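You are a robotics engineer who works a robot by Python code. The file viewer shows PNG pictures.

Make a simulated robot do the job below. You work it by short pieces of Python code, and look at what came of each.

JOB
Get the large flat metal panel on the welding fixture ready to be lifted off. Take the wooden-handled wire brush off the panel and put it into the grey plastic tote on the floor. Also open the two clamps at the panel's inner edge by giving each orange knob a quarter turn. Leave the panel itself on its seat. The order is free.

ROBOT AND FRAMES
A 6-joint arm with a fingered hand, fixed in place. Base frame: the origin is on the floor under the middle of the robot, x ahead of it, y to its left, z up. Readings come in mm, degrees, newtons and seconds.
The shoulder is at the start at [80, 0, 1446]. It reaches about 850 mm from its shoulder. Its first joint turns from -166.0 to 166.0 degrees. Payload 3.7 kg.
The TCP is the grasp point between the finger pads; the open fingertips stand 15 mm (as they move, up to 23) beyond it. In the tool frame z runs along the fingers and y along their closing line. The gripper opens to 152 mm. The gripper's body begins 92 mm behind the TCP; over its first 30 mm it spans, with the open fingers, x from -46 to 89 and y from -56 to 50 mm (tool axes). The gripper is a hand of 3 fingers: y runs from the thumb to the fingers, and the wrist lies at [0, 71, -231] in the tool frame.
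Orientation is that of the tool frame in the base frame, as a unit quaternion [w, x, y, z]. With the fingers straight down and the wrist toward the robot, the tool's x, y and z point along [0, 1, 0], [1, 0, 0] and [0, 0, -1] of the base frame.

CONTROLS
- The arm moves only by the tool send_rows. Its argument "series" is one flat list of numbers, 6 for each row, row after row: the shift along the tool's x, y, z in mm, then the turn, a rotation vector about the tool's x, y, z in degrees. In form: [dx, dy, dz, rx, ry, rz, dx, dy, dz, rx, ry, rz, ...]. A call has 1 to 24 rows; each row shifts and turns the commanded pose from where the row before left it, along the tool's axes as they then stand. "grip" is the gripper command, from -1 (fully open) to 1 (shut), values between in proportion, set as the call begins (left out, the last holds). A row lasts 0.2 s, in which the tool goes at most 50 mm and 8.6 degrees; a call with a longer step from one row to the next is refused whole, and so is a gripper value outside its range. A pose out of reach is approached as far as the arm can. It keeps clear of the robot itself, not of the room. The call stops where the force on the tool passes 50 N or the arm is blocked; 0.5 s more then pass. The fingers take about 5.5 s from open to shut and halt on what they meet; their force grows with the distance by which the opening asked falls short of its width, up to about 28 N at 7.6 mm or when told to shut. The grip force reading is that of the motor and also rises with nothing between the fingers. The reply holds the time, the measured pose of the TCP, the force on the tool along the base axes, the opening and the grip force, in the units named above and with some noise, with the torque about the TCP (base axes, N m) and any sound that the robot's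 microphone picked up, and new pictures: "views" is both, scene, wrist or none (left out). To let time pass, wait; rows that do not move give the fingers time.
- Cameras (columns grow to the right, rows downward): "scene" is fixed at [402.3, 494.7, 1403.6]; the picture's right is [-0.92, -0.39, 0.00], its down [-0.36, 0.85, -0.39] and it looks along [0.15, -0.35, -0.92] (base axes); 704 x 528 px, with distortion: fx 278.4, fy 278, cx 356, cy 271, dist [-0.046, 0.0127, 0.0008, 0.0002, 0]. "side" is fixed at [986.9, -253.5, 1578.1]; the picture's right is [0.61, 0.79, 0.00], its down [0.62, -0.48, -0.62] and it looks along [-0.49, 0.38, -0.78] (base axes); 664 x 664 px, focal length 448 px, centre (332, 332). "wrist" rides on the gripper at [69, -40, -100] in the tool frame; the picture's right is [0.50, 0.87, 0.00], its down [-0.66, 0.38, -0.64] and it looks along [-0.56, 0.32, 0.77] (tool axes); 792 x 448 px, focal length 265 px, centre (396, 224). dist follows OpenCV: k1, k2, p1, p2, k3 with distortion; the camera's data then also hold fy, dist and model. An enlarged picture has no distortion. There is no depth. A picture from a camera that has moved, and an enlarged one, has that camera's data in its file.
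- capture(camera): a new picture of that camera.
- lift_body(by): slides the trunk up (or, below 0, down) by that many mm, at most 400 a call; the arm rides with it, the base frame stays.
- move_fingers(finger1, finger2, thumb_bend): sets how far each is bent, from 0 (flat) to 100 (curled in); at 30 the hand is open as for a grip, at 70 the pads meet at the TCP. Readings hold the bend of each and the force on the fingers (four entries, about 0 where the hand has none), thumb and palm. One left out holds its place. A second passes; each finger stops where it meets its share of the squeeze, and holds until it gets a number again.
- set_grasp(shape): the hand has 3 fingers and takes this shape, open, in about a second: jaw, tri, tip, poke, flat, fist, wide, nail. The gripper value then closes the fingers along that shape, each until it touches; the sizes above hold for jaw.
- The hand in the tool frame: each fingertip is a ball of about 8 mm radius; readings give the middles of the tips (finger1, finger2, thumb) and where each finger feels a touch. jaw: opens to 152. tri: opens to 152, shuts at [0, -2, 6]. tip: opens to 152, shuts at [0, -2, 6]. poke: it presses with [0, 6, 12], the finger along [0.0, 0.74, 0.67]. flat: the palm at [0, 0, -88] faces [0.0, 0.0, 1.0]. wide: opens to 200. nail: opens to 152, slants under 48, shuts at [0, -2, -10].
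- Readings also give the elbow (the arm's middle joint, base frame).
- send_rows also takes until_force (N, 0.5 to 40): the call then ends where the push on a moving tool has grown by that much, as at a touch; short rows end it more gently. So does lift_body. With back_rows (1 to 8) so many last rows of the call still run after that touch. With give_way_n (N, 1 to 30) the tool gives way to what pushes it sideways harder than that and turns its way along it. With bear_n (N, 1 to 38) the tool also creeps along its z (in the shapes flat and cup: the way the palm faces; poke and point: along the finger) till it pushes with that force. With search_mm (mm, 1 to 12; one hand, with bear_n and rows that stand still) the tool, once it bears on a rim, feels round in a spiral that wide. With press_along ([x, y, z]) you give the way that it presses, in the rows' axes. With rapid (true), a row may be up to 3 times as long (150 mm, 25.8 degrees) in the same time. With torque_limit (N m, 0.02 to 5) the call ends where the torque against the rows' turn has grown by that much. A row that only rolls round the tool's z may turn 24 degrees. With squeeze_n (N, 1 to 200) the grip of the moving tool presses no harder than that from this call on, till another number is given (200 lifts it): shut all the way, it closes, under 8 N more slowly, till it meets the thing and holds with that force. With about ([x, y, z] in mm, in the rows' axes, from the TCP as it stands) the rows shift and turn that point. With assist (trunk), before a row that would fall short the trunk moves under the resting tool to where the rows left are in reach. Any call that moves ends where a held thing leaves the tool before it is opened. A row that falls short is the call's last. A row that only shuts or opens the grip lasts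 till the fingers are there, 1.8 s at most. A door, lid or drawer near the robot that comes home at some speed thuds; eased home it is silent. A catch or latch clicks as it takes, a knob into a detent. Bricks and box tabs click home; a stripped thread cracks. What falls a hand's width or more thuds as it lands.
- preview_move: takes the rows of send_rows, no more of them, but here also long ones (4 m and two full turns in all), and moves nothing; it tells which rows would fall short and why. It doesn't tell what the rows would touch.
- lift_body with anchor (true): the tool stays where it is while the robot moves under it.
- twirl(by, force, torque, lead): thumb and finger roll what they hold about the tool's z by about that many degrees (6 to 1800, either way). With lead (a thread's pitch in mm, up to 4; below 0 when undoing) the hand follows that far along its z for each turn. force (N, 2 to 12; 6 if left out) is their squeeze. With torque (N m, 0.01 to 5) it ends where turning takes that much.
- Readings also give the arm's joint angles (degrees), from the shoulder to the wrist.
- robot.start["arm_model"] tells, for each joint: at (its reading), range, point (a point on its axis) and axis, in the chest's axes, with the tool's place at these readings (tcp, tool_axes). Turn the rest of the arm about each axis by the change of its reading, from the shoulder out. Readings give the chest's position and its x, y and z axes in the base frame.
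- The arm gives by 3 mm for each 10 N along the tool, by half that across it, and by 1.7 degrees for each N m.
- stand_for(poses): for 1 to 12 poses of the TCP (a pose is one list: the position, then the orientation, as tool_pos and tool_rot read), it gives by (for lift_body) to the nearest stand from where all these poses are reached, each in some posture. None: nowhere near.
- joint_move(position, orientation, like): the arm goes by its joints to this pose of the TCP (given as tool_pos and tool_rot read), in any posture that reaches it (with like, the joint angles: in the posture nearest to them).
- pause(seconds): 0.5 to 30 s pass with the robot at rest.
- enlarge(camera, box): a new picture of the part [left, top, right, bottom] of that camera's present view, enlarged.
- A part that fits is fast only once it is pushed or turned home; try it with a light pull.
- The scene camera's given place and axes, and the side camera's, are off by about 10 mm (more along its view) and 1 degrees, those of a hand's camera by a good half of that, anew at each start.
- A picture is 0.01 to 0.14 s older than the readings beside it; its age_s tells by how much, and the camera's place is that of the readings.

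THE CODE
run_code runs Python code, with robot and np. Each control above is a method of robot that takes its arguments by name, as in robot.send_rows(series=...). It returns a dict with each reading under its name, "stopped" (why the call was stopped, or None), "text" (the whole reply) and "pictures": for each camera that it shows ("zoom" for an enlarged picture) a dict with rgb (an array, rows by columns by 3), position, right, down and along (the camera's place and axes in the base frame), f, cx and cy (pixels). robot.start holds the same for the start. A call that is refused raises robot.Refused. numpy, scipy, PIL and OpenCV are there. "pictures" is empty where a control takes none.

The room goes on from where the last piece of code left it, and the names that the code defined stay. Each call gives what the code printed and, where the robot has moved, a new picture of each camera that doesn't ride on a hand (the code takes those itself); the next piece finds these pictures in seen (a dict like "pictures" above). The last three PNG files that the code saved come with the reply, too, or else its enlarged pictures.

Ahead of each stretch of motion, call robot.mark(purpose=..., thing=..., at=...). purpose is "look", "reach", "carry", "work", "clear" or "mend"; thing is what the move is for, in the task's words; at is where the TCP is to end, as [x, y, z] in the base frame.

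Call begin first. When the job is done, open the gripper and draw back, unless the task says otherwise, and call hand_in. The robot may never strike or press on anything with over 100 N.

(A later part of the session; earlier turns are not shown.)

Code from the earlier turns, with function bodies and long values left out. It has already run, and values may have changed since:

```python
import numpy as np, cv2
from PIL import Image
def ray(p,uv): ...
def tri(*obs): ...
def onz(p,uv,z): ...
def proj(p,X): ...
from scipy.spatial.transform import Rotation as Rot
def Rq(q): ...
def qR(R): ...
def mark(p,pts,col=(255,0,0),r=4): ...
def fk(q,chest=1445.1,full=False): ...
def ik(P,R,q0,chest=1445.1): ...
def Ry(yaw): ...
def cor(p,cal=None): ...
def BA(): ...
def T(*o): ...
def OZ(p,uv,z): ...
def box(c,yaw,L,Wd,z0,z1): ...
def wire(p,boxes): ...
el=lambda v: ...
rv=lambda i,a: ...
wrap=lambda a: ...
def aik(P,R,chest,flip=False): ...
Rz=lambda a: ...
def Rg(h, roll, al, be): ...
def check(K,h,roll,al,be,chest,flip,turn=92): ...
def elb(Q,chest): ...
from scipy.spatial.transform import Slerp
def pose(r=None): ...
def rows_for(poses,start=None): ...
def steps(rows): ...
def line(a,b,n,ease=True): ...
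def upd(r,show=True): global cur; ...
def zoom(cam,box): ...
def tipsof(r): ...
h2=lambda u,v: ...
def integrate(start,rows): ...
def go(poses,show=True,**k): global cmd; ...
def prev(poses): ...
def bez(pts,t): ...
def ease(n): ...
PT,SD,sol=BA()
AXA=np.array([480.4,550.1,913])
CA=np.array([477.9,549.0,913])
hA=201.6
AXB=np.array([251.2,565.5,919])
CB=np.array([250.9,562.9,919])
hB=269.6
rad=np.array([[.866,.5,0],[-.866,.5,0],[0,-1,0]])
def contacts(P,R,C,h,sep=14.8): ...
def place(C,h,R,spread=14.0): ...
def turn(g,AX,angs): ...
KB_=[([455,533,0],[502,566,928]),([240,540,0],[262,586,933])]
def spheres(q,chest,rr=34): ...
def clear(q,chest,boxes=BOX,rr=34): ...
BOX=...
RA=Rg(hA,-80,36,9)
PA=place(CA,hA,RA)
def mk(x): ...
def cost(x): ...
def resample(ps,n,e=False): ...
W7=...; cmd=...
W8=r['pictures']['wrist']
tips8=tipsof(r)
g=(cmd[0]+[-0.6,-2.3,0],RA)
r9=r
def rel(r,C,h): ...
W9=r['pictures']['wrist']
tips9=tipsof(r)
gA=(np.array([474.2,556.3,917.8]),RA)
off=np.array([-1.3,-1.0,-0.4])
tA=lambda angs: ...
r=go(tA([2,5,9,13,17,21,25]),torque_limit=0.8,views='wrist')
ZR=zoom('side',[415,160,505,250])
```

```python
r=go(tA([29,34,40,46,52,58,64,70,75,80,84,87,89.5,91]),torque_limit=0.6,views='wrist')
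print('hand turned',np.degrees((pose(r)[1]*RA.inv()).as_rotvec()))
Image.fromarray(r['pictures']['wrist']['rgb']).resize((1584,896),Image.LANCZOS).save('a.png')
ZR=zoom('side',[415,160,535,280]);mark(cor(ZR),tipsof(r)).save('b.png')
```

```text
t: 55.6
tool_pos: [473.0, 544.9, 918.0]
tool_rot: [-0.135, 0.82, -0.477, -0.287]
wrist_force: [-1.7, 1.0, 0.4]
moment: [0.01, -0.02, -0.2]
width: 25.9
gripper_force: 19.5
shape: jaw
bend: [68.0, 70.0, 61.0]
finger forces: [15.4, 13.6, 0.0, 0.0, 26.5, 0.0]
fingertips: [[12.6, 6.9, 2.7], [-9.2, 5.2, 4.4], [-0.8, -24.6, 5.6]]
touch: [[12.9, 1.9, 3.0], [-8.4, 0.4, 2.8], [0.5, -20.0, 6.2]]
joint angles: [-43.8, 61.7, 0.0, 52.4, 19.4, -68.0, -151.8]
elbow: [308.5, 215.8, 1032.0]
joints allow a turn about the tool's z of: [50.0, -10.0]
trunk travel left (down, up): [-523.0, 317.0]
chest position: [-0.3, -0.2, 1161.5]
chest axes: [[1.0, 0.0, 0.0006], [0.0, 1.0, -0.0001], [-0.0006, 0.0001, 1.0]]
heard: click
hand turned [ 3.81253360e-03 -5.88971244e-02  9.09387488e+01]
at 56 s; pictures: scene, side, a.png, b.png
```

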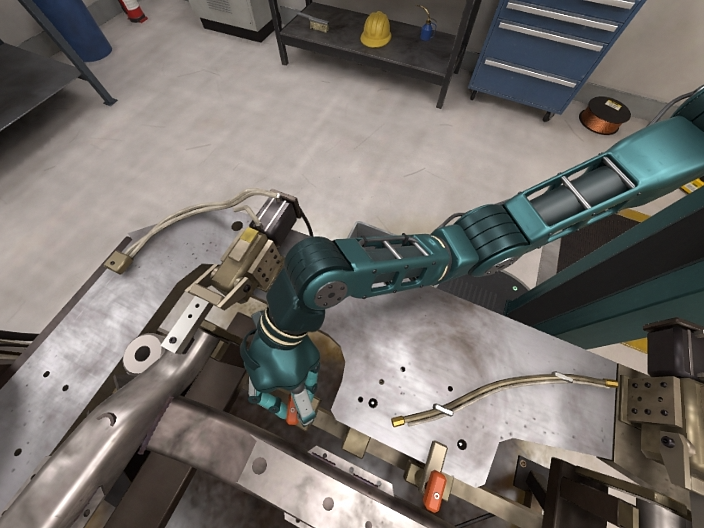

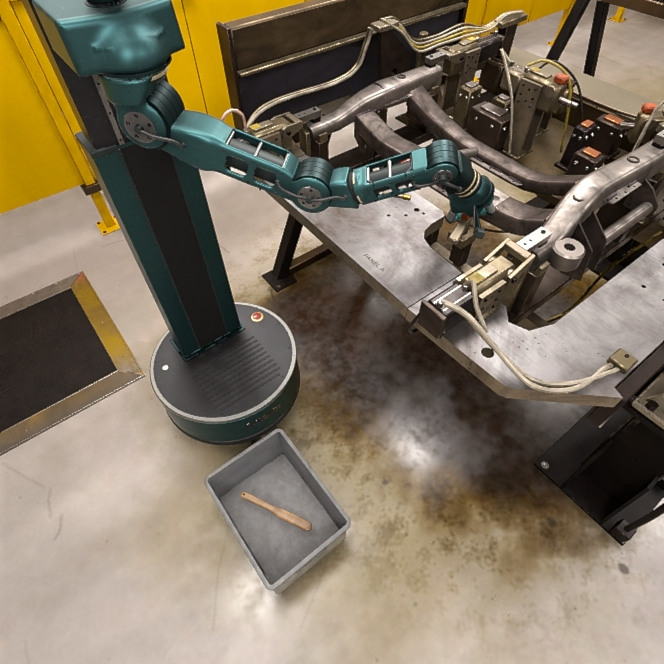

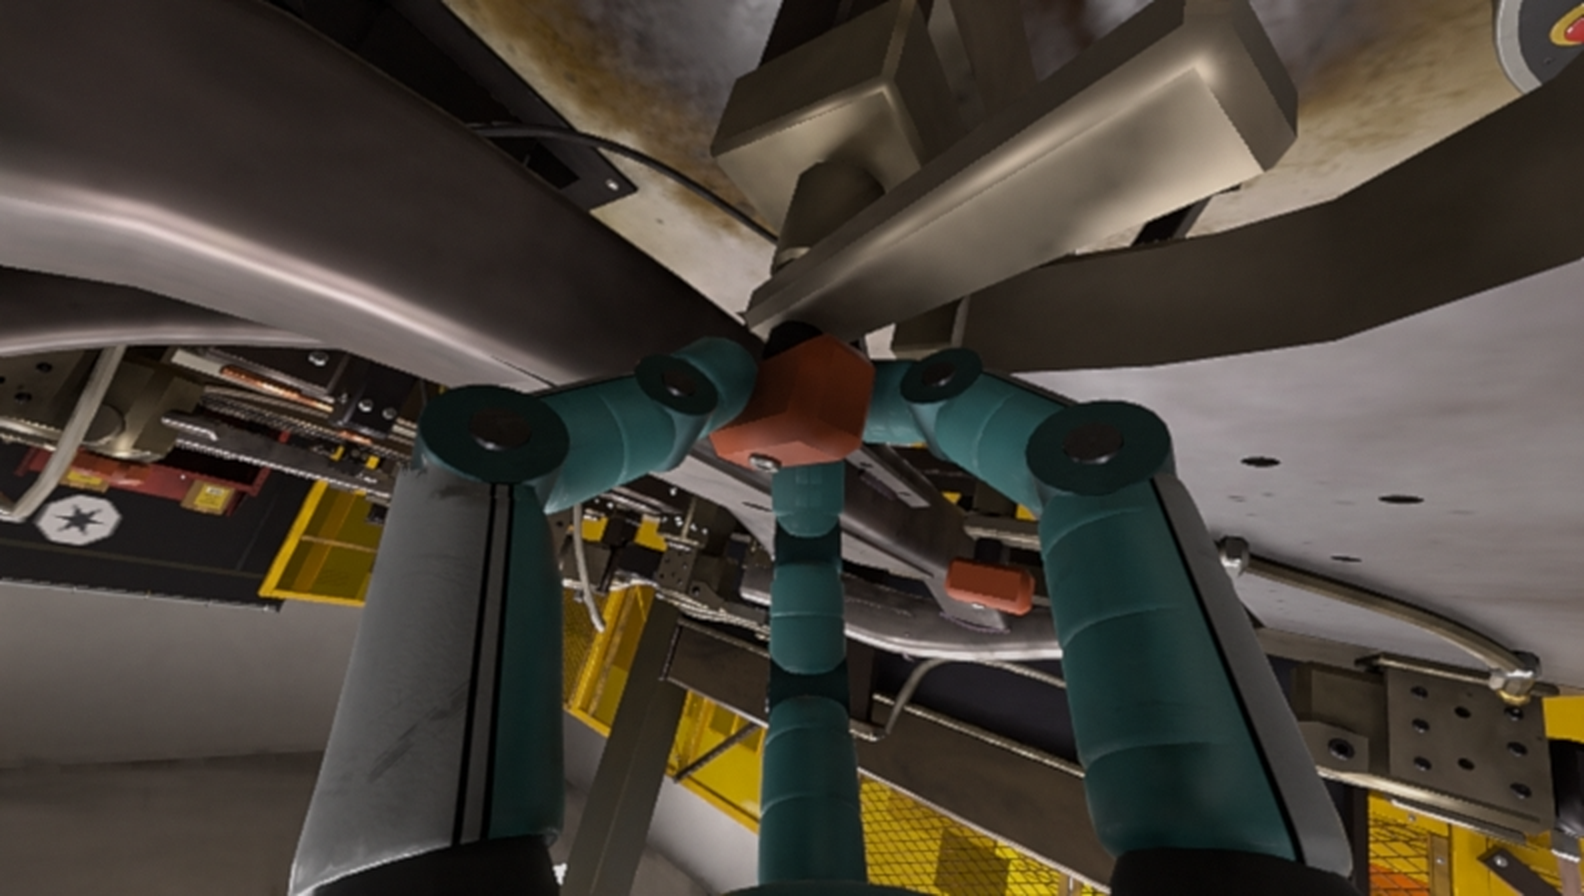

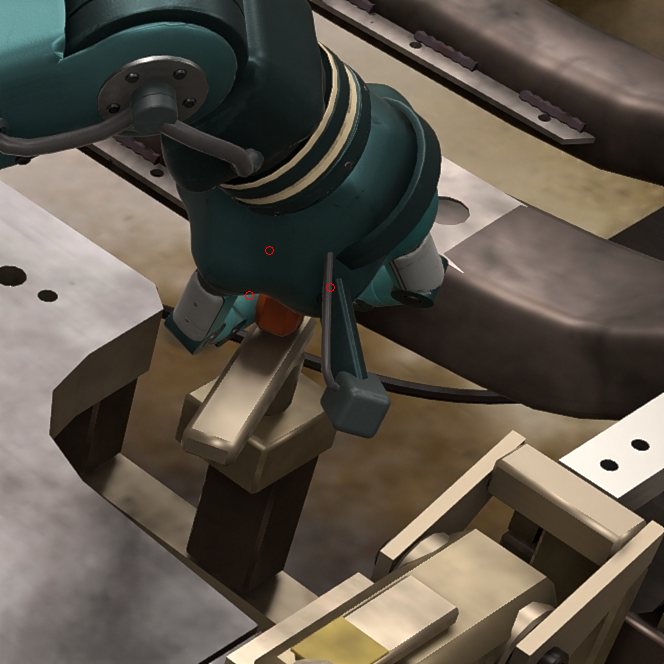

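```python
RB=Rg(hB,-146,19,-4);PB=place(CB,hB,RB,spread=14.5);CH=1345
print(PB,contacts(PB,RB,CB,hB).round(1))
for p,r_ in turn((PB,RB),AXB,[0,45,90,100]):
    q,d=aik(p,r_,CH);print('  ',round(d),q.round(),clear(q,CH,rr=22).round())
PBp=PB+[0,-4,42];print(aik(PBp,RB,CH))
robot.mark(purpose='clear',thing='orange knob of the far clamp',at=(cmd[0]+[0,0,183]).round(1).tolist())
r=go([cmd],grip=0.34)
if r['width']>42 and max(r['finger forces'])<1:
    r=upd(robot.lift_body(by=183));cmd=(cmd[0]+[0,0,183],cmd[1])
    sl=Slerp([0,1],Rot.concatenate([cmd[1],RB]))
    toB=[(bez([cmd[0],[290,548,1010],PBp],t),sl(min(t,1))) for t in ease(16)]
    for p,r_ in toB[1::2]:
        q,d=aik(p,r_,CH);print(p.round(),round(d),q.round(),clear(q,CH,BOX+KB_).min().round())
    prev(toB)
ZT=zoom('scene',[260,345,480,510]);ZU=zoom('side',[365,150,505,290])
```

```text
[257.23781291 558.32515751 922.99681219] [[  4.2 -14.8  -3.2  21.7]
 [-13.7  14.8   5.1  19.4]
 [ 13.7  14.8  -4.4  14. ]]
   584 [ -77.   51.    0.   46.  -29. -105.  -48.] [ 27.  13.  24.  52.  43.  37.  77.  87. 144. 151. 115. 139. 128.]
   566 [-73.  46.   0.  56. -25. -87. -93.] [ 27.   6.  24.  45.  43.  46.  77.  80. 162. 172. 102. 145. 125.]
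   583 [ -69.   51.    0.   46.   -6.  -68. -140.] [ 27.  11.   7.  45.  43.  10.  79.  67. 155. 190. 136. 177. 158.]
   591 [ -68.   54.    0.   40.    0.  -65. -151.] [ 27.  13.   4.  46.  44.  10.  66.  64. 153. 188. 150. 187. 170.]
(array([ -77.23461962,   51.12875259,    0.        ,   55.3566217 ,
        -30.53631988, -113.5122978 ,  -52.80112206]), np.float64(567.7714065988924))
t: 57.0
tool_pos: [473.9, 543.4, 917.9]
tool_rot: [-0.135, 0.82, -0.476, -0.287]
wrist_force: [-0.2, -0.2, 0.0]
mean force: [-1.94, -0.34, 0.17]
moment: [-0.03, -0.03, -0.01]
width: 50.8
gripper_force: 0.1
shape: jaw
bend: [56.0, 57.0, 57.0]
finger forces: [0.0, 0.1, 0.0, 0.1, 0.0, 0.1]
fingertips: [[30.2, 16.8, 6.7], [-28.8, 17.4, 6.5], [0.3, -34.0, 5.5]]
joint angles: [-43.7, 61.8, 0.0, 52.1, 19.6, -67.9, -152.1]
elbow: [310.1, 218.4, 1033.4]
joints allow a turn about the tool's z of: [50.0, -10.0]
trunk travel left (down, up): [-523.0, 317.0]
chest position: [0.3, -0.2, 1161.5]
chest axes: [[1.0, -0.0002, 0.0], [0.0002, 1.0, -0.0001], [0.0, 0.0001, 1.0]]
t: 59.9
tool_pos: [473.1, 544.0, 1099.0]
tool_rot: [-0.133, 0.821, -0.476, -0.287]
wrist_force: [0.2, 0.0, 0.1]
moment: [0.0, 0.01, -0.01]
width: 50.3
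gripper_force: 0.0
shape: jaw
bend: [56.0, 57.0, 57.0]
finger forces: [0.0, 0.0, 0.0, 0.0, 0.0, 0.1]
fingertips: [[29.2, 16.1, 5.6], [-28.8, 17.4, 6.5], [-0.4, -33.2, 5.7]]
joint angles: [-43.7, 61.6, 0.0, 52.3, 19.6, -68.0, -152.0]
elbow: [309.2, 219.2, 1215.1]
trunk travel left (down, up): [-706.0, 134.0]
chest position: [0.6, -0.6, 1344.9]
chest axes: [[1.0, 0.0, -0.0001], [0.0, 1.0, -0.0002], [0.0001, 0.0002, 1.0]]
[ 446.  544. 1087.] 549 [ -47.   55.    0.   64.   12.  -73. -141.] 132.0
[ 408.  545. 1067.] 523 [ -52.   49.    0.   75.    0.  -80. -128.] 123.0
[ 366.  546. 1044.] 506 [ -59.   44.    0.   81.  -12.  -87. -113.] 112.0
[ 328.  548. 1021.] 504 [-66.  42.   0.  82. -23. -94. -99.] 77.0
[ 297.  550. 1001.] 516 [ -71.   43.    0.   78.  -30. -102.  -84.] 48.0
[276. 552. 984.] 535 [ -75.   45.    0.   70.  -32. -108.  -71.] 32.0
[263. 553. 972.] 554 [ -77.   48.    0.   62.  -32. -112.  -60.] 23.0
[257. 554. 965.] 568 [ -77.   51.    0.   55.  -31. -114.  -53.] 18.0
(16, np.float64(23.9), np.float64(6.84)) every row is in reach
fingertips at the last pose, as now bent (base frame): [[225.0, 556.0, 956.0], [273.0, 586.0, 970.0], [278.0, 531.0, 952.0]]
at 60 s; pictures: scene, side, 140_zoom.png, 141_zoom.png
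```

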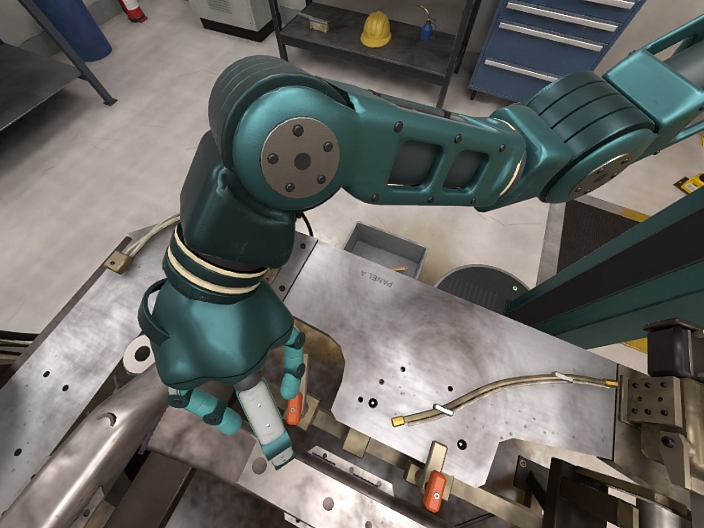

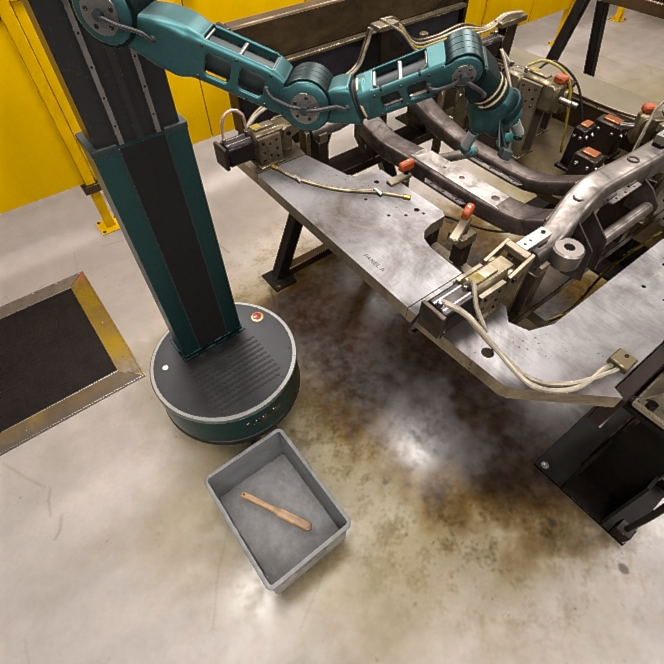

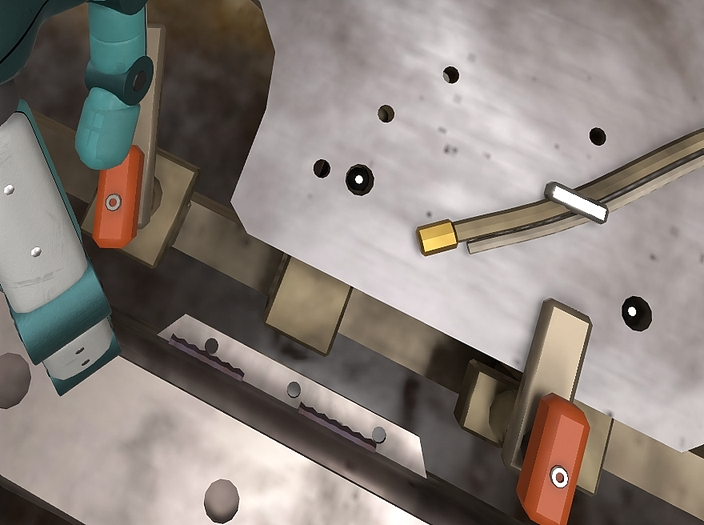

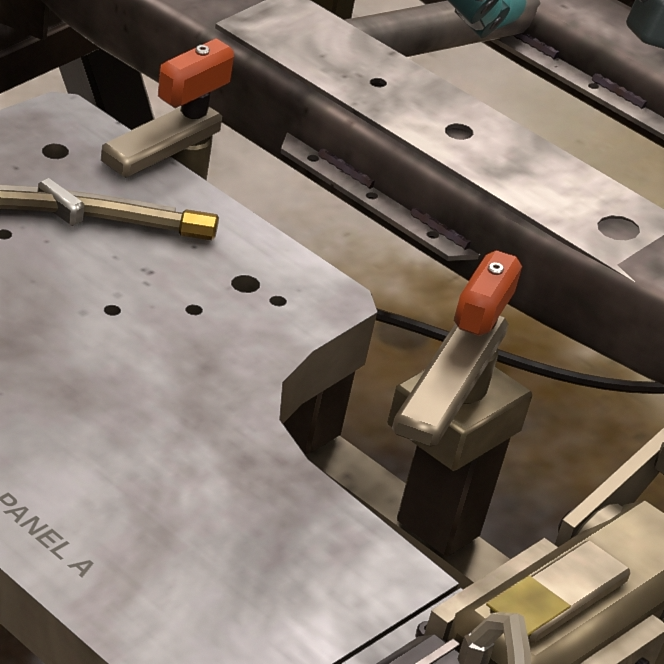

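```python
t_=OZ(ZU,(414,422),891.6);print('A turned',np.degrees(np.arctan2(t_[1]-AXA[1],t_[0]-AXA[0]))%360-hA)
robot.mark(purpose='reach',thing='orange knob of the near clamp',at=PB.round(1).tolist())
r=go(toB,views='wrist');r10=r;print(cmd[0])
W10=r['pictures']['wrist'];W10['cam']='wrist'
mark(cor(W10),tipsof(r)+[PT[n] for n in PT if n[0] in 'kB' or n in('br3','p5')],r=2).resize((1584,896),Image.LANCZOS).save('a.png')
ZR=zoom('side',[355,110,445,200]);mark(cor(ZR),tipsof(r)).save('b.png')
```

```text
A turned 89.28340260873168
t: 63.8
tool_pos: [258.6, 554.6, 964.7]
tool_rot: [0.082, -0.293, 0.941, 0.148]
wrist_force: [0.2, -0.5, -0.5]
moment: [0.0, 0.0, 0.0]
width: 50.3
gripper_force: 0.1
shape: jaw
bend: [57.0, 57.0, 57.0]
finger forces: [0.0, 0.0, 0.0, 0.0, 0.0, 0.0]
fingertips: [[29.2, 16.1, 5.6], [-28.8, 17.4, 6.5], [-0.4, -33.2, 5.7]]
joint angles: [-77.2, 51.2, 0.0, 55.3, -30.6, -113.4, -52.9]
elbow: [143.6, 281.0, 1157.7]
joints allow a turn about the tool's z of: [0.0, -120.0]
trunk travel left (down, up): [-706.0, 134.0]
chest position: [0.5, -0.7, 1344.9]
chest axes: [[1.0, 0.0, 0.0], [0.0, 1.0, -0.0001], [0.0, 0.0001, 1.0]]
[257.23781291 554.32515751 964.99681219]
at 64 s; pictures: scene, side, a.png, b.png
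```

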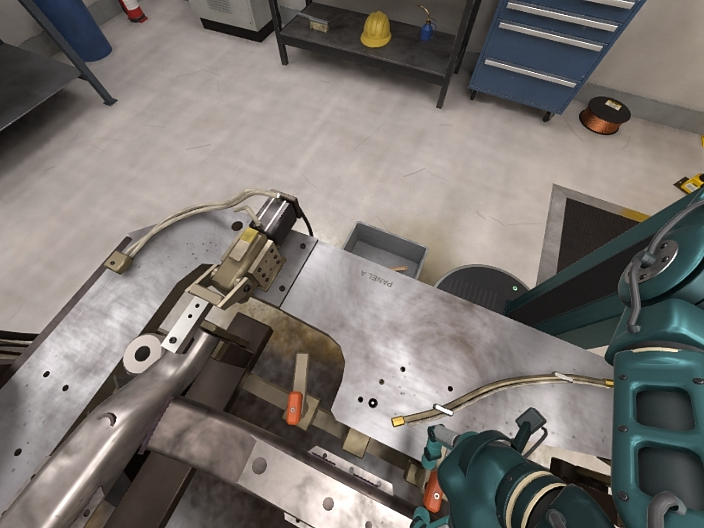

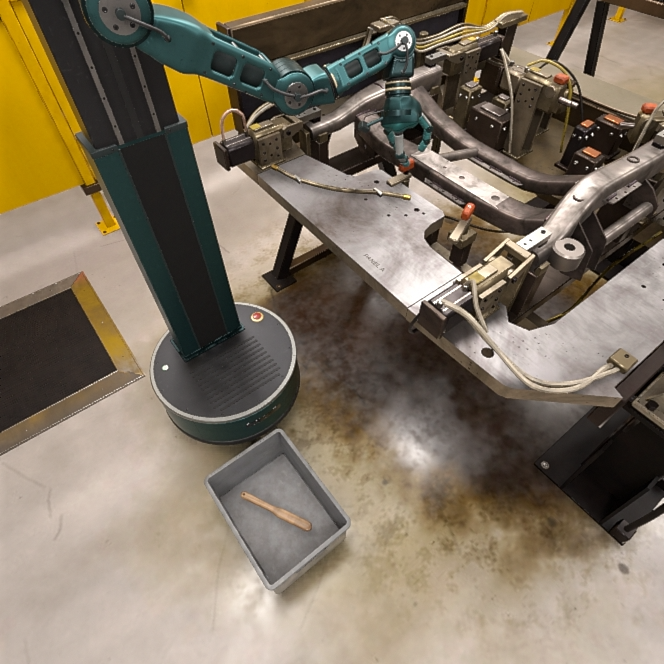

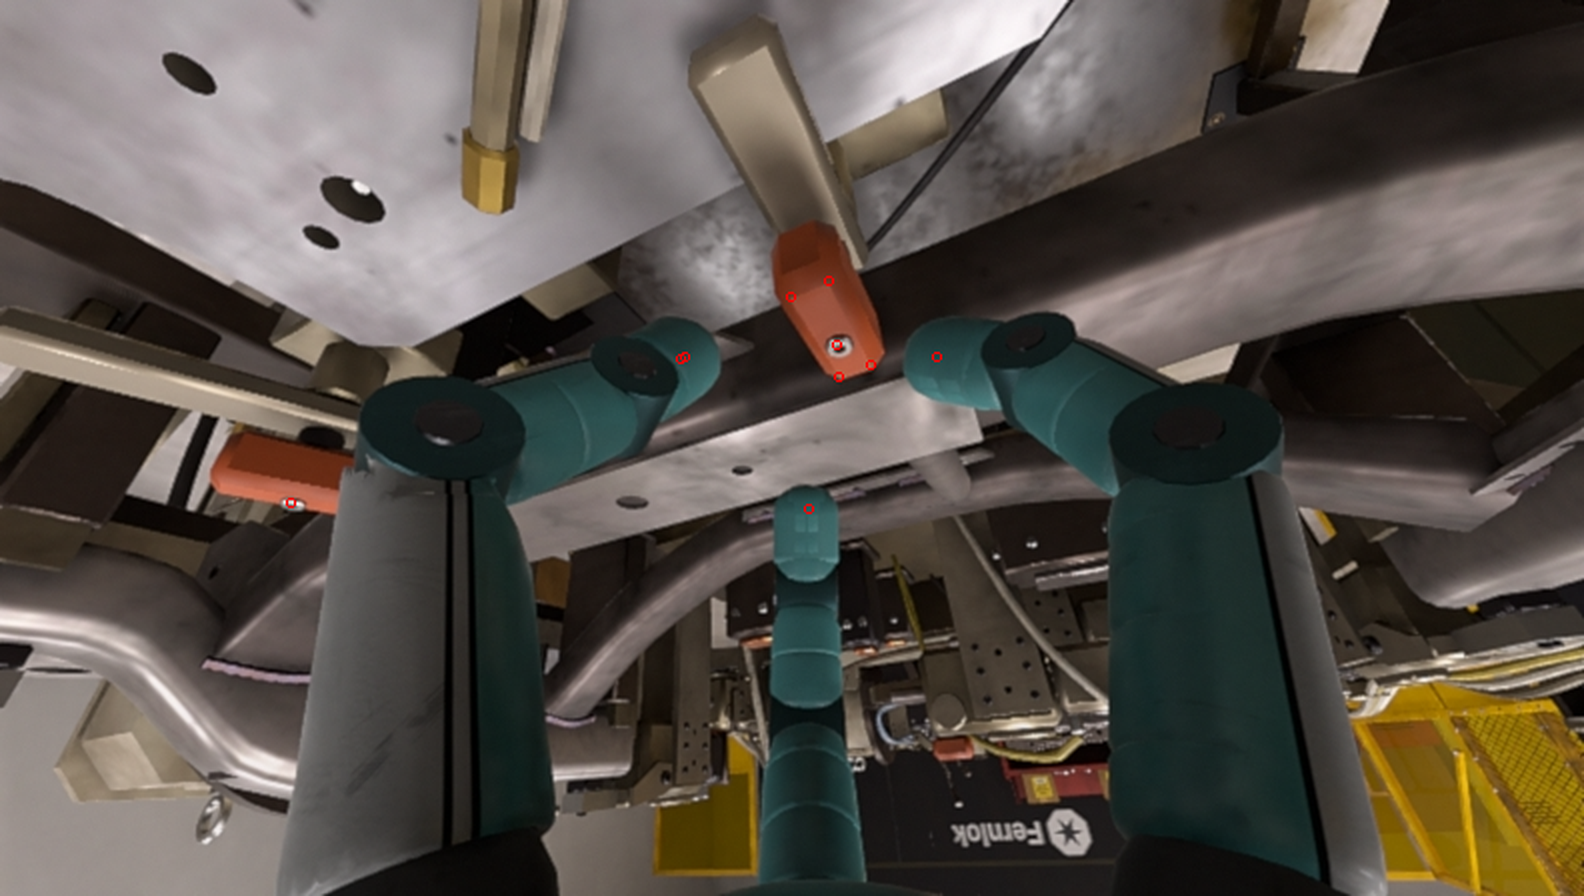

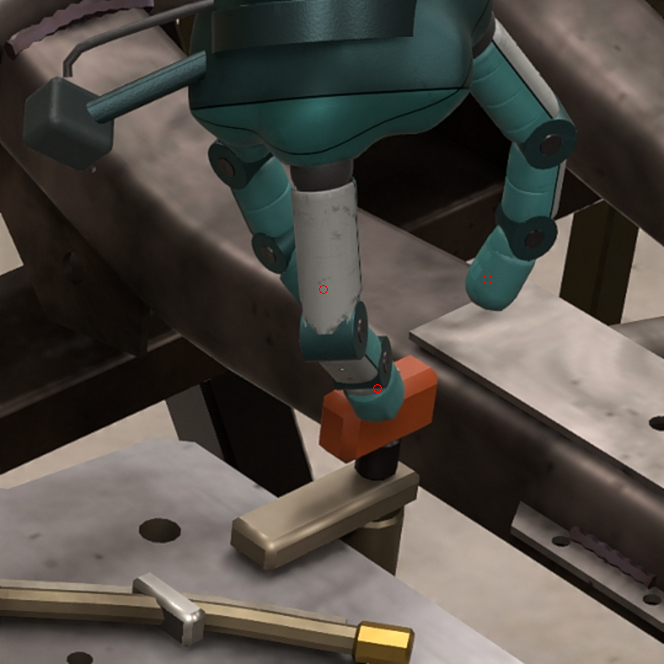

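```python
def onplane_tool(p,r,uv,k,side):
    o,d=ray(cor(p),uv);P,R=pose(r);o=R.inv().apply(o-P);d=R.inv().apply(d)
    n=np.cross(rad[k],[0,0,1]);n=n*np.sign(n@o);x=o+d*(side-n@o)/(n@d);return round(x@rad[k],1),round(x[2],1)
for nm,p,r_,k,uvs in [('th33',W10,r10,2,[(636,365),(450,424),(592,355),(360,412)]),('th24',W9,r9,2,[(678,381),(501,429)]),('f13',W9,r9,0,[(937,376),(1092,441)])]:
    print(nm,[onplane_tool(p,r_,h2(*uv),k,s) for uv,s in zip(uvs,(9,10.5,9,10.5))])
print('side f2',[onplane_tool(ZR,r10,uv,1,10) for uv in [(534,238),(551,145)]])
print('plate edge',[OZ(W10,h2(*uv),919.4) for uv in [(650,452),(880,388)]],'bracket/tube',[OZ(W7,h2(*uv),888.6) for uv in [(1035,268),(1300,232),(1390,222)]])
def links(P,R,rs):
    out=[]
    for k,rr in enumerate(rs):
        dj=(np.interp(rr,[13,24.6,33],[32,41,47]),np.interp(rr,[13,24.6,33],[-6,-7,-9]));mj=(np.interp(rr,[13,24.6,33],[48,54,59]),-35)
        pts=[((rr,5.5),8.5),(dj,10),(((dj[0]+mj[0])/2,(dj[1]+mj[1])/2),11),(mj,13)]
        row=[]
        for (a,z),s in pts:
            x=P+R.apply(rad[k]*a+[0,0,z])
            row.append(min(np.hypot(max(0,605-x[1]),max(0,x[2]-919.5)),np.hypot(max(0,608-x[1]),max(0,x[2]-906))-10)-s)
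        out.append(row)
    return np.array(out)
for a,rs in [(0,[32]*3),(30,[22,18,14]),(60,[22,18,14]),(91,[22,18,14]),(91,[28]*3)]:
    print(a,links(*turn((PB,RB),AXB,[a])[0],rs)[1:].round().tolist())
```

```text
th33 [(np.float64(42.0), np.float64(-16.9)), (np.float64(59.2), np.float64(-46.8)), (np.float64(49.1), np.float64(-19.6)), (np.float64(67.4), np.float64(-49.8))]
th24 [(np.float64(36.1), np.float64(-15.1)), (np.float64(55.9), np.float64(-43.3))]
f13 [(np.float64(30.7), np.float64(-8.7)), (np.float64(47.1), np.float64(-39.6))]
side f2 [(np.float64(49.3), np.float64(-11.2)), (np.float64(59.6), np.float64(-43.9))]
plate edge [array([345.3, 602.6, 919.4]), array([249.8, 609.2, 919.4])] bracket/tube [array([436.8, 596.9, 888.6]), array([375.4, 598.2, 888.6]), array([360.1, 599.3, 888.6])]
0 [[11.0, 19.0, 31.0, 43.0], [55.0, 70.0, 80.0, 90.0]]
30 [[14.0, 14.0, 27.0, 40.0], [32.0, 42.0, 52.0, 62.0]]
60 [[12.0, 14.0, 27.0, 40.0], [21.0, 22.0, 28.0, 35.0]]
91 [[15.0, 18.0, 30.0, 42.0], [11.0, 3.0, 6.0, 13.0]]
91 [[14.0, 20.0, 31.0, 43.0], [2.0, -2.0, 2.0, 11.0]]
at 64 s; pictures: none, as the robot has not moved
```

```python
def links(P,R,rs):
    out=[]
    for k,rr in enumerate(rs):
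        I=lambda v:np.interp(rr,[13,24.6,33],v)
        dj=(I([30,38,45]),I([-9,-13,-15]));mj=(I([47,55,59]),I([-39,-43,-45]));row=[]
        for (a,z),s in [((rr,5.5),8.5),(dj,10),(((dj[0]+mj[0])/2,(dj[1]+mj[1])/2),11),(mj,13)]:
            x=P+R.apply(rad[k]*a+[0,0,z])
            row.append(min(np.hypot(max(0,604-x[1]),max(0,x[2]-919.5)),np.hypot(max(0,608-x[1]),max(0,x[2]-906))-10)-s)
        out.append(row)
    return np.array(out)
RB=Rg(hB,-146,18,-7);PB=place(CB,hB,RB,spread=14.0);print(PB,contacts(PB,RB,CB,hB).round(1))
for a,rs in [(0,[32]*3),(45,[22,18,14]),(91,[22,18,14]),(91,[27]*3)]:
    g=turn((PB,RB),AXB,[a])[0];print(a,links(*g,rs)[1:].round().tolist(),round(aik(*g,CH)[1]))
off=np.array([-1.3,-1.0,-0.3])
dn=line(cmd,(PB+off,RB),7)
if prev(dn+turn((PB+off,RB),AXB+off,np.arange(6,97,6))):
    r=go(dn,grip=0.39,until_force=6,views='wrist')
    print(contacts(*pose(r),CB,hB).round(1))
    W11=r['pictures']['wrist'];W11['cam']='wrist'
    mark(cor(W11),tipsof(r)+[PT[n] for n in PT if n[0] in 'kB'],r=2).resize((1584,896),Image.LANCZOS).save('a.png')
    ZR2=zoom('side',[355,120,445,210]);mark(cor(ZR2),tipsof(r)).save('b.png')
```

```text
[257.37255901 558.1479676  922.73100852] [[  4.5 -14.8  -4.6  22.2]
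 [-13.3  14.8   4.8  19.1]
 [ 13.3  14.8  -3.9  13.1]]
0 [[10.0, 24.0, 39.0, 52.0], [55.0, 72.0, 85.0, 97.0]] 586
45 [[13.0, 18.0, 31.0, 46.0], [26.0, 34.0, 44.0, 53.0]] 559
91 [[15.0, 22.0, 34.0, 48.0], [10.0, 6.0, 11.0, 20.0]] 573
91 [[14.0, 24.0, 38.0, 52.0], [2.0, 3.0, 11.0, 21.0]] 573
(23, np.float64(7.6), np.float64(6.0)) every row is in reach
fingertips at the last pose, as now bent (base frame): [[261.0, 541.0, 912.0], [226.0, 584.0, 928.0], [280.0, 595.0, 911.0]]
t: 65.9
tool_pos: [257.0, 557.3, 921.8]
tool_rot: [0.104, -0.292, 0.942, 0.131]
wrist_force: [0.8, -0.5, -0.8]
moment: [-0.02, 0.0, -0.01]
width: 45.8
gripper_force: 0.0
shape: jaw
bend: [58.0, 58.0, 58.0]
finger forces: [0.0, 0.1, 0.0, 0.1, 0.0, 0.1]
fingertips: [[26.5, 16.0, 6.6], [-27.1, 16.3, 5.7], [-1.2, -30.9, 5.6]]
joint angles: [-78.6, 51.6, 0.0, 44.6, -31.8, -105.5, -46.4]
elbow: [136.7, 281.4, 1158.5]
joints allow a turn about the tool's z of: [220.0, -120.0]
trunk travel left (down, up): [-706.0, 134.0]
chest position: [0.4, -0.6, 1344.9]
chest axes: [[1.0, 0.0, 0.0001], [0.0, 1.0, -0.0002], [-0.0001, 0.0002, 1.0]]
[[  5.2 -14.8  -5.5  21.9]
 [-13.   14.8   4.1  19.8]
 [ 14.7  14.8  -5.   13.8]]
at 66 s; pictures: scene, side, a.png, b.png
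```

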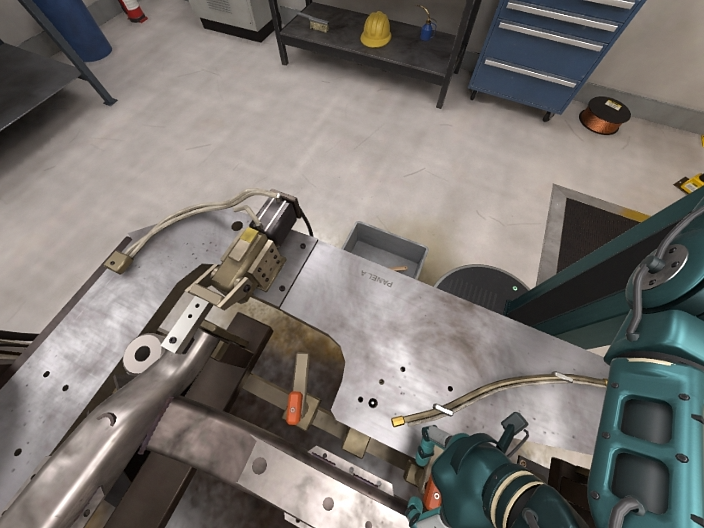

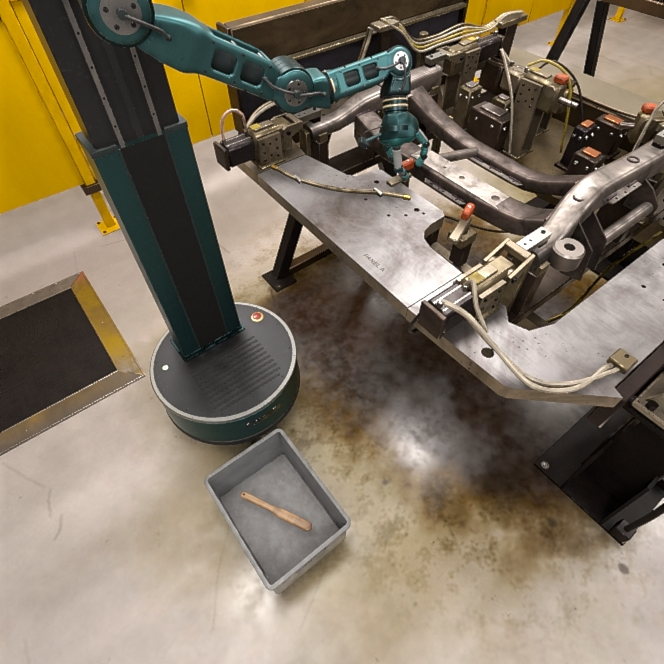

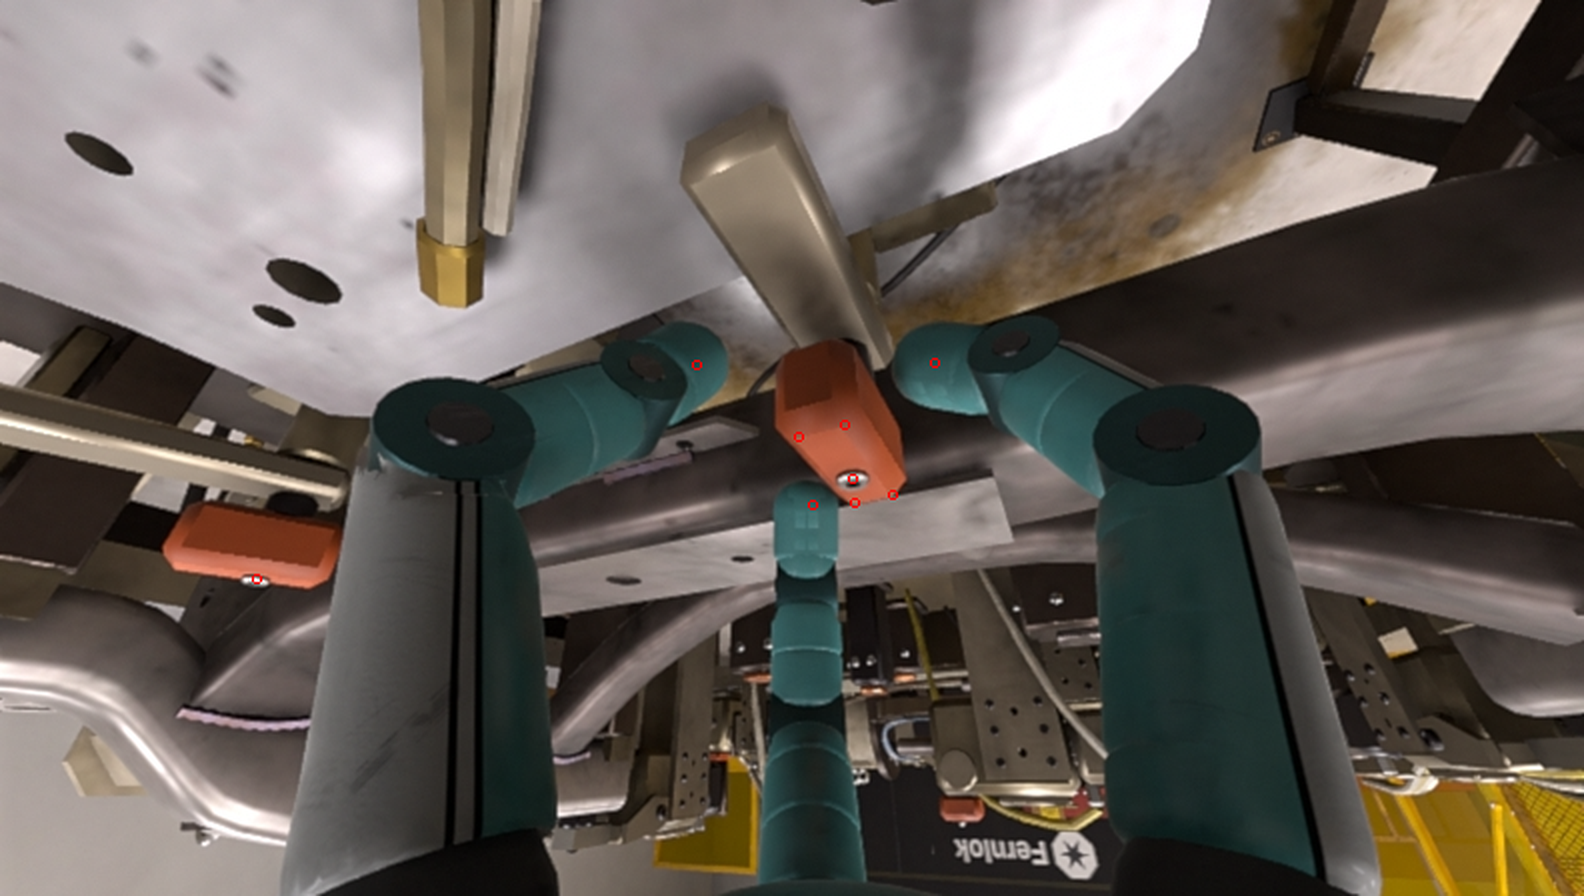

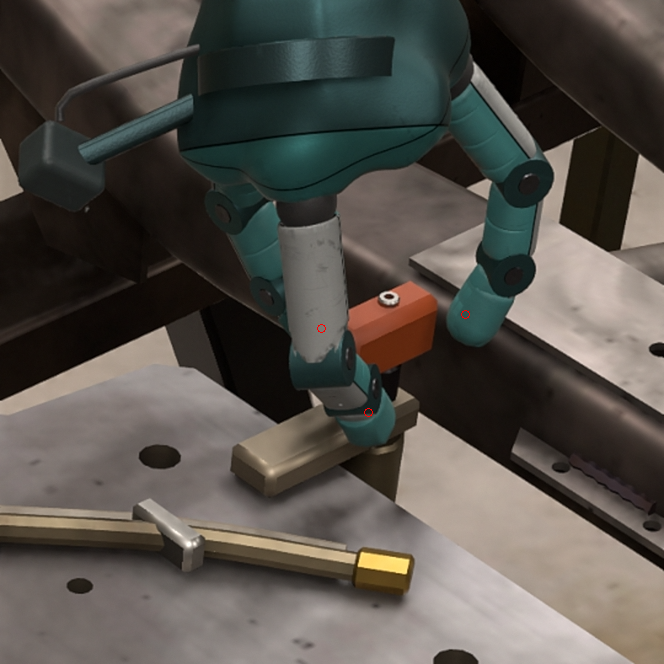

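```python
g=(cmd[0]+[0.3,1.0,1.2],RB)
r=go([g]*11,grip=1,squeeze_n=16,views='wrist');r12=r
print(rel(r,CB,hB),cmd[0])
W12=r['pictures']['wrist'];W12['cam']='wrist'
mark(cor(W12),tipsof(r)+[PT[n] for n in PT if n[0] in 'kB'],r=2).resize((1584,896),Image.LANCZOS).save('a.png')
ZR2=zoom('side',[355,120,445,210]);mark(cor(ZR2),tipsof(r)).save('b.png')
```

```text
t: 68.6
tool_pos: [261.6, 558.8, 923.0]
tool_rot: [0.103, -0.29, 0.942, 0.133]
wrist_force: [5.7, 2.9, -0.4]
mean force: [1.8, 0.96, 0.43]
moment: [0.04, 0.12, -0.1]
width: 14.4
gripper_force: 15.9
shape: jaw
bend: [61.0, 70.0, 68.0]
finger forces: [19.8, 17.2, 0.0, 0.0, 9.5, 0.0]
fingertips: [[21.8, 13.0, 6.5], [-7.8, 4.5, 5.2], [-0.3, -7.8, 3.0]]
touch: [[18.2, 9.4, 7.1], [-4.3, 6.6, 6.1], [4.2, -4.9, 2.6]]
joint angles: [-78.5, 52.2, 0.0, 43.6, -31.7, -105.2, -46.1]
elbow: [136.7, 285.0, 1163.3]
joints allow a turn about the tool's z of: [220.0, -120.0]
trunk travel left (down, up): [-706.0, 134.0]
chest position: [1.2, 1.2, 1343.8]
chest axes: [[1.0, -0.0003, -0.0012], [0.0003, 1.0, -0.0007], [0.0012, 0.0007, 1.0]]
[[  3.1 -13.6  -5.6]
 [ -5.3  15.    2.1]
 [  9.1  15.8  -0.2]] [256.37255901 558.1479676  923.63100852]
at 69 s; pictures: scene, side, a.png, b.png
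```

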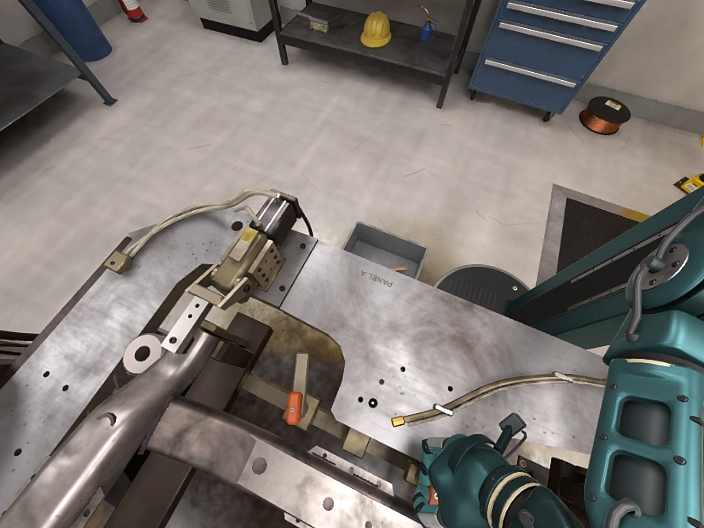

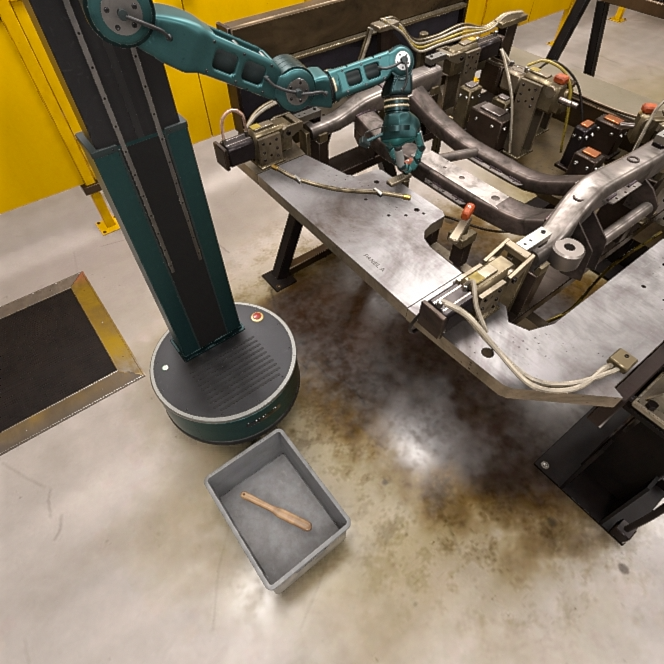

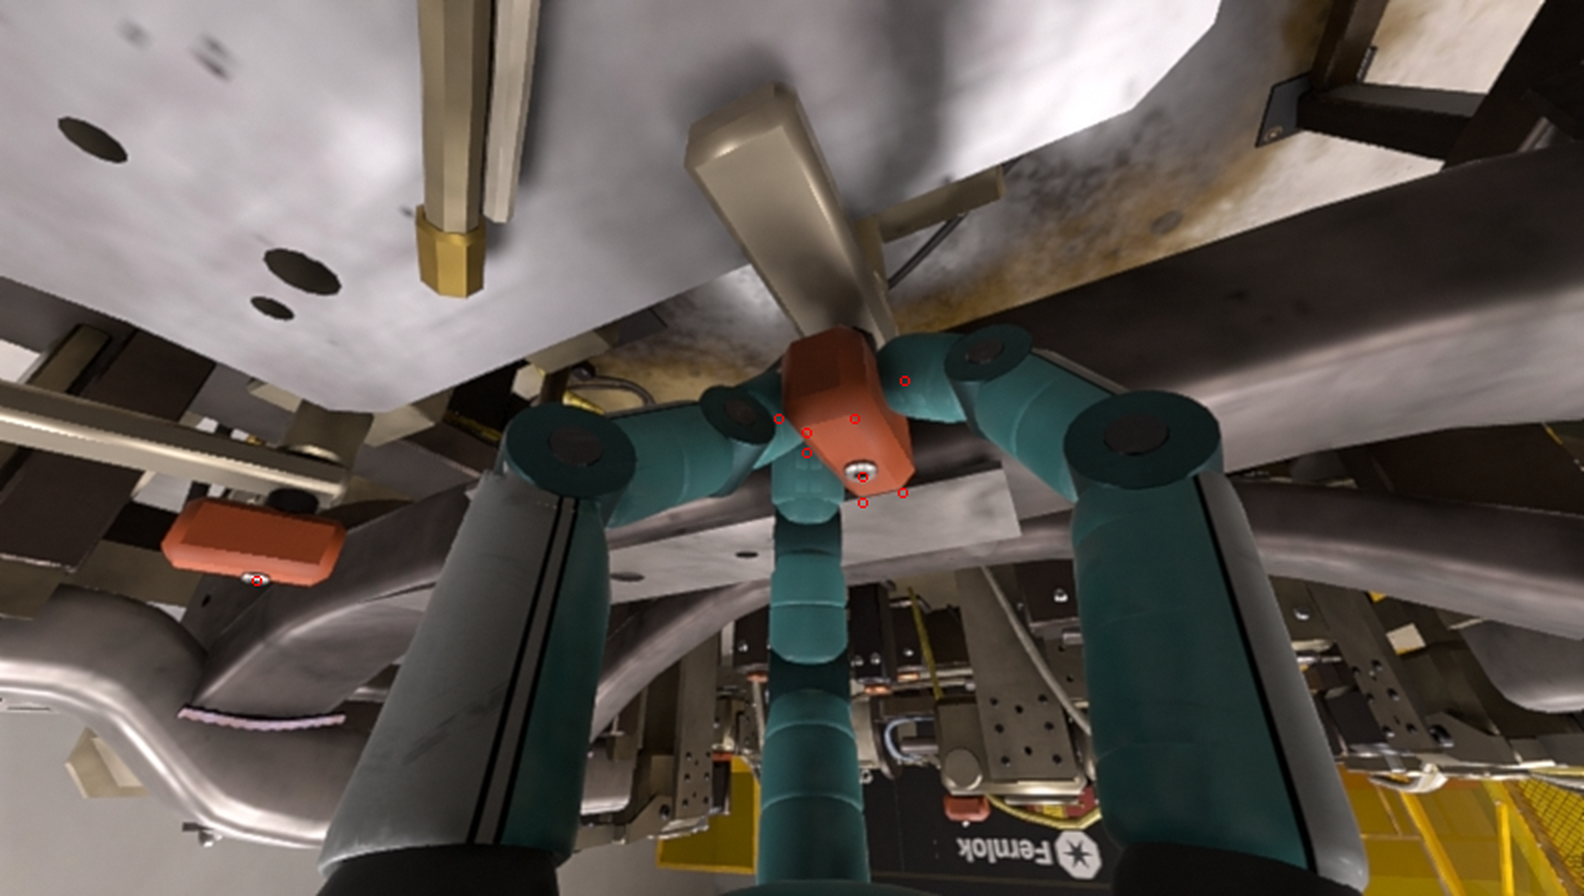

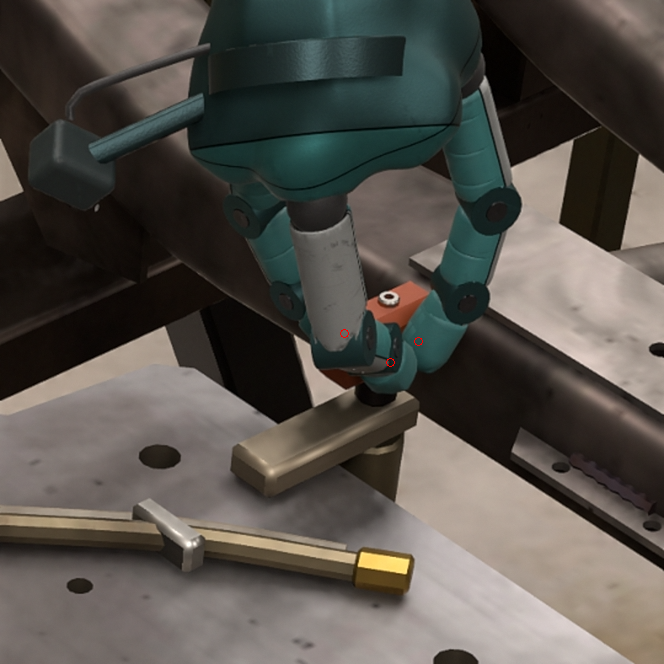

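```python
gB=(np.array([260.8,558.4,923.2]),RB);off=np.array([-1.2,-0.5,0.2])
tB=lambda angs:[(p+off,r_) for p,r_ in turn(gB,AXB,angs)]
robot.mark(purpose='work',thing='orange knob of the near clamp',at=tB([90])[0][0].round(1).tolist())
r=go(tB([2,5,9,13,17,21,25]),torque_limit=0.6,views='wrist')
Image.fromarray(r['pictures']['wrist']['rgb']).resize((1584,896),Image.LANCZOS).save('a.png')
ZR2=zoom('side',[355,120,445,210]);mark(cor(ZR2),tipsof(r)).save('b.png')
```

```text
t: 70.5
tool_pos: [261.9, 565.8, 922.9]
tool_rot: [0.072, -0.487, 0.857, 0.154]
wrist_force: [-0.7, 3.4, 0.4]
moment: [-0.06, 0.19, -0.23]
width: 14.3
gripper_force: 15.8
shape: jaw
bend: [60.0, 70.0, 68.0]
finger forces: [20.9, 21.6, 0.1, 0.0, 0.0, 0.1]
fingertips: [[23.7, 14.0, 5.3], [-7.0, 3.8, 6.0], [-0.4, -6.4, 2.1]]
touch: [[20.2, 9.2, 7.6], [-2.8, 5.8, 4.9], -]
joint angles: [-76.1, 47.1, 0.0, 54.1, -31.9, -95.2, -72.3]
elbow: [145.4, 264.5, 1135.8]
joints allow a turn about the tool's z of: [50.0, -90.0]
trunk travel left (down, up): [-706.0, 134.0]
chest position: [-0.8, 1.9, 1344.4]
chest axes: [[1.0, 0.0002, 0.0003], [-0.0002, 1.0, -0.0009], [-0.0003, 0.0009, 1.0]]
at 70 s; pictures: scene, side, a.png, b.png
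```

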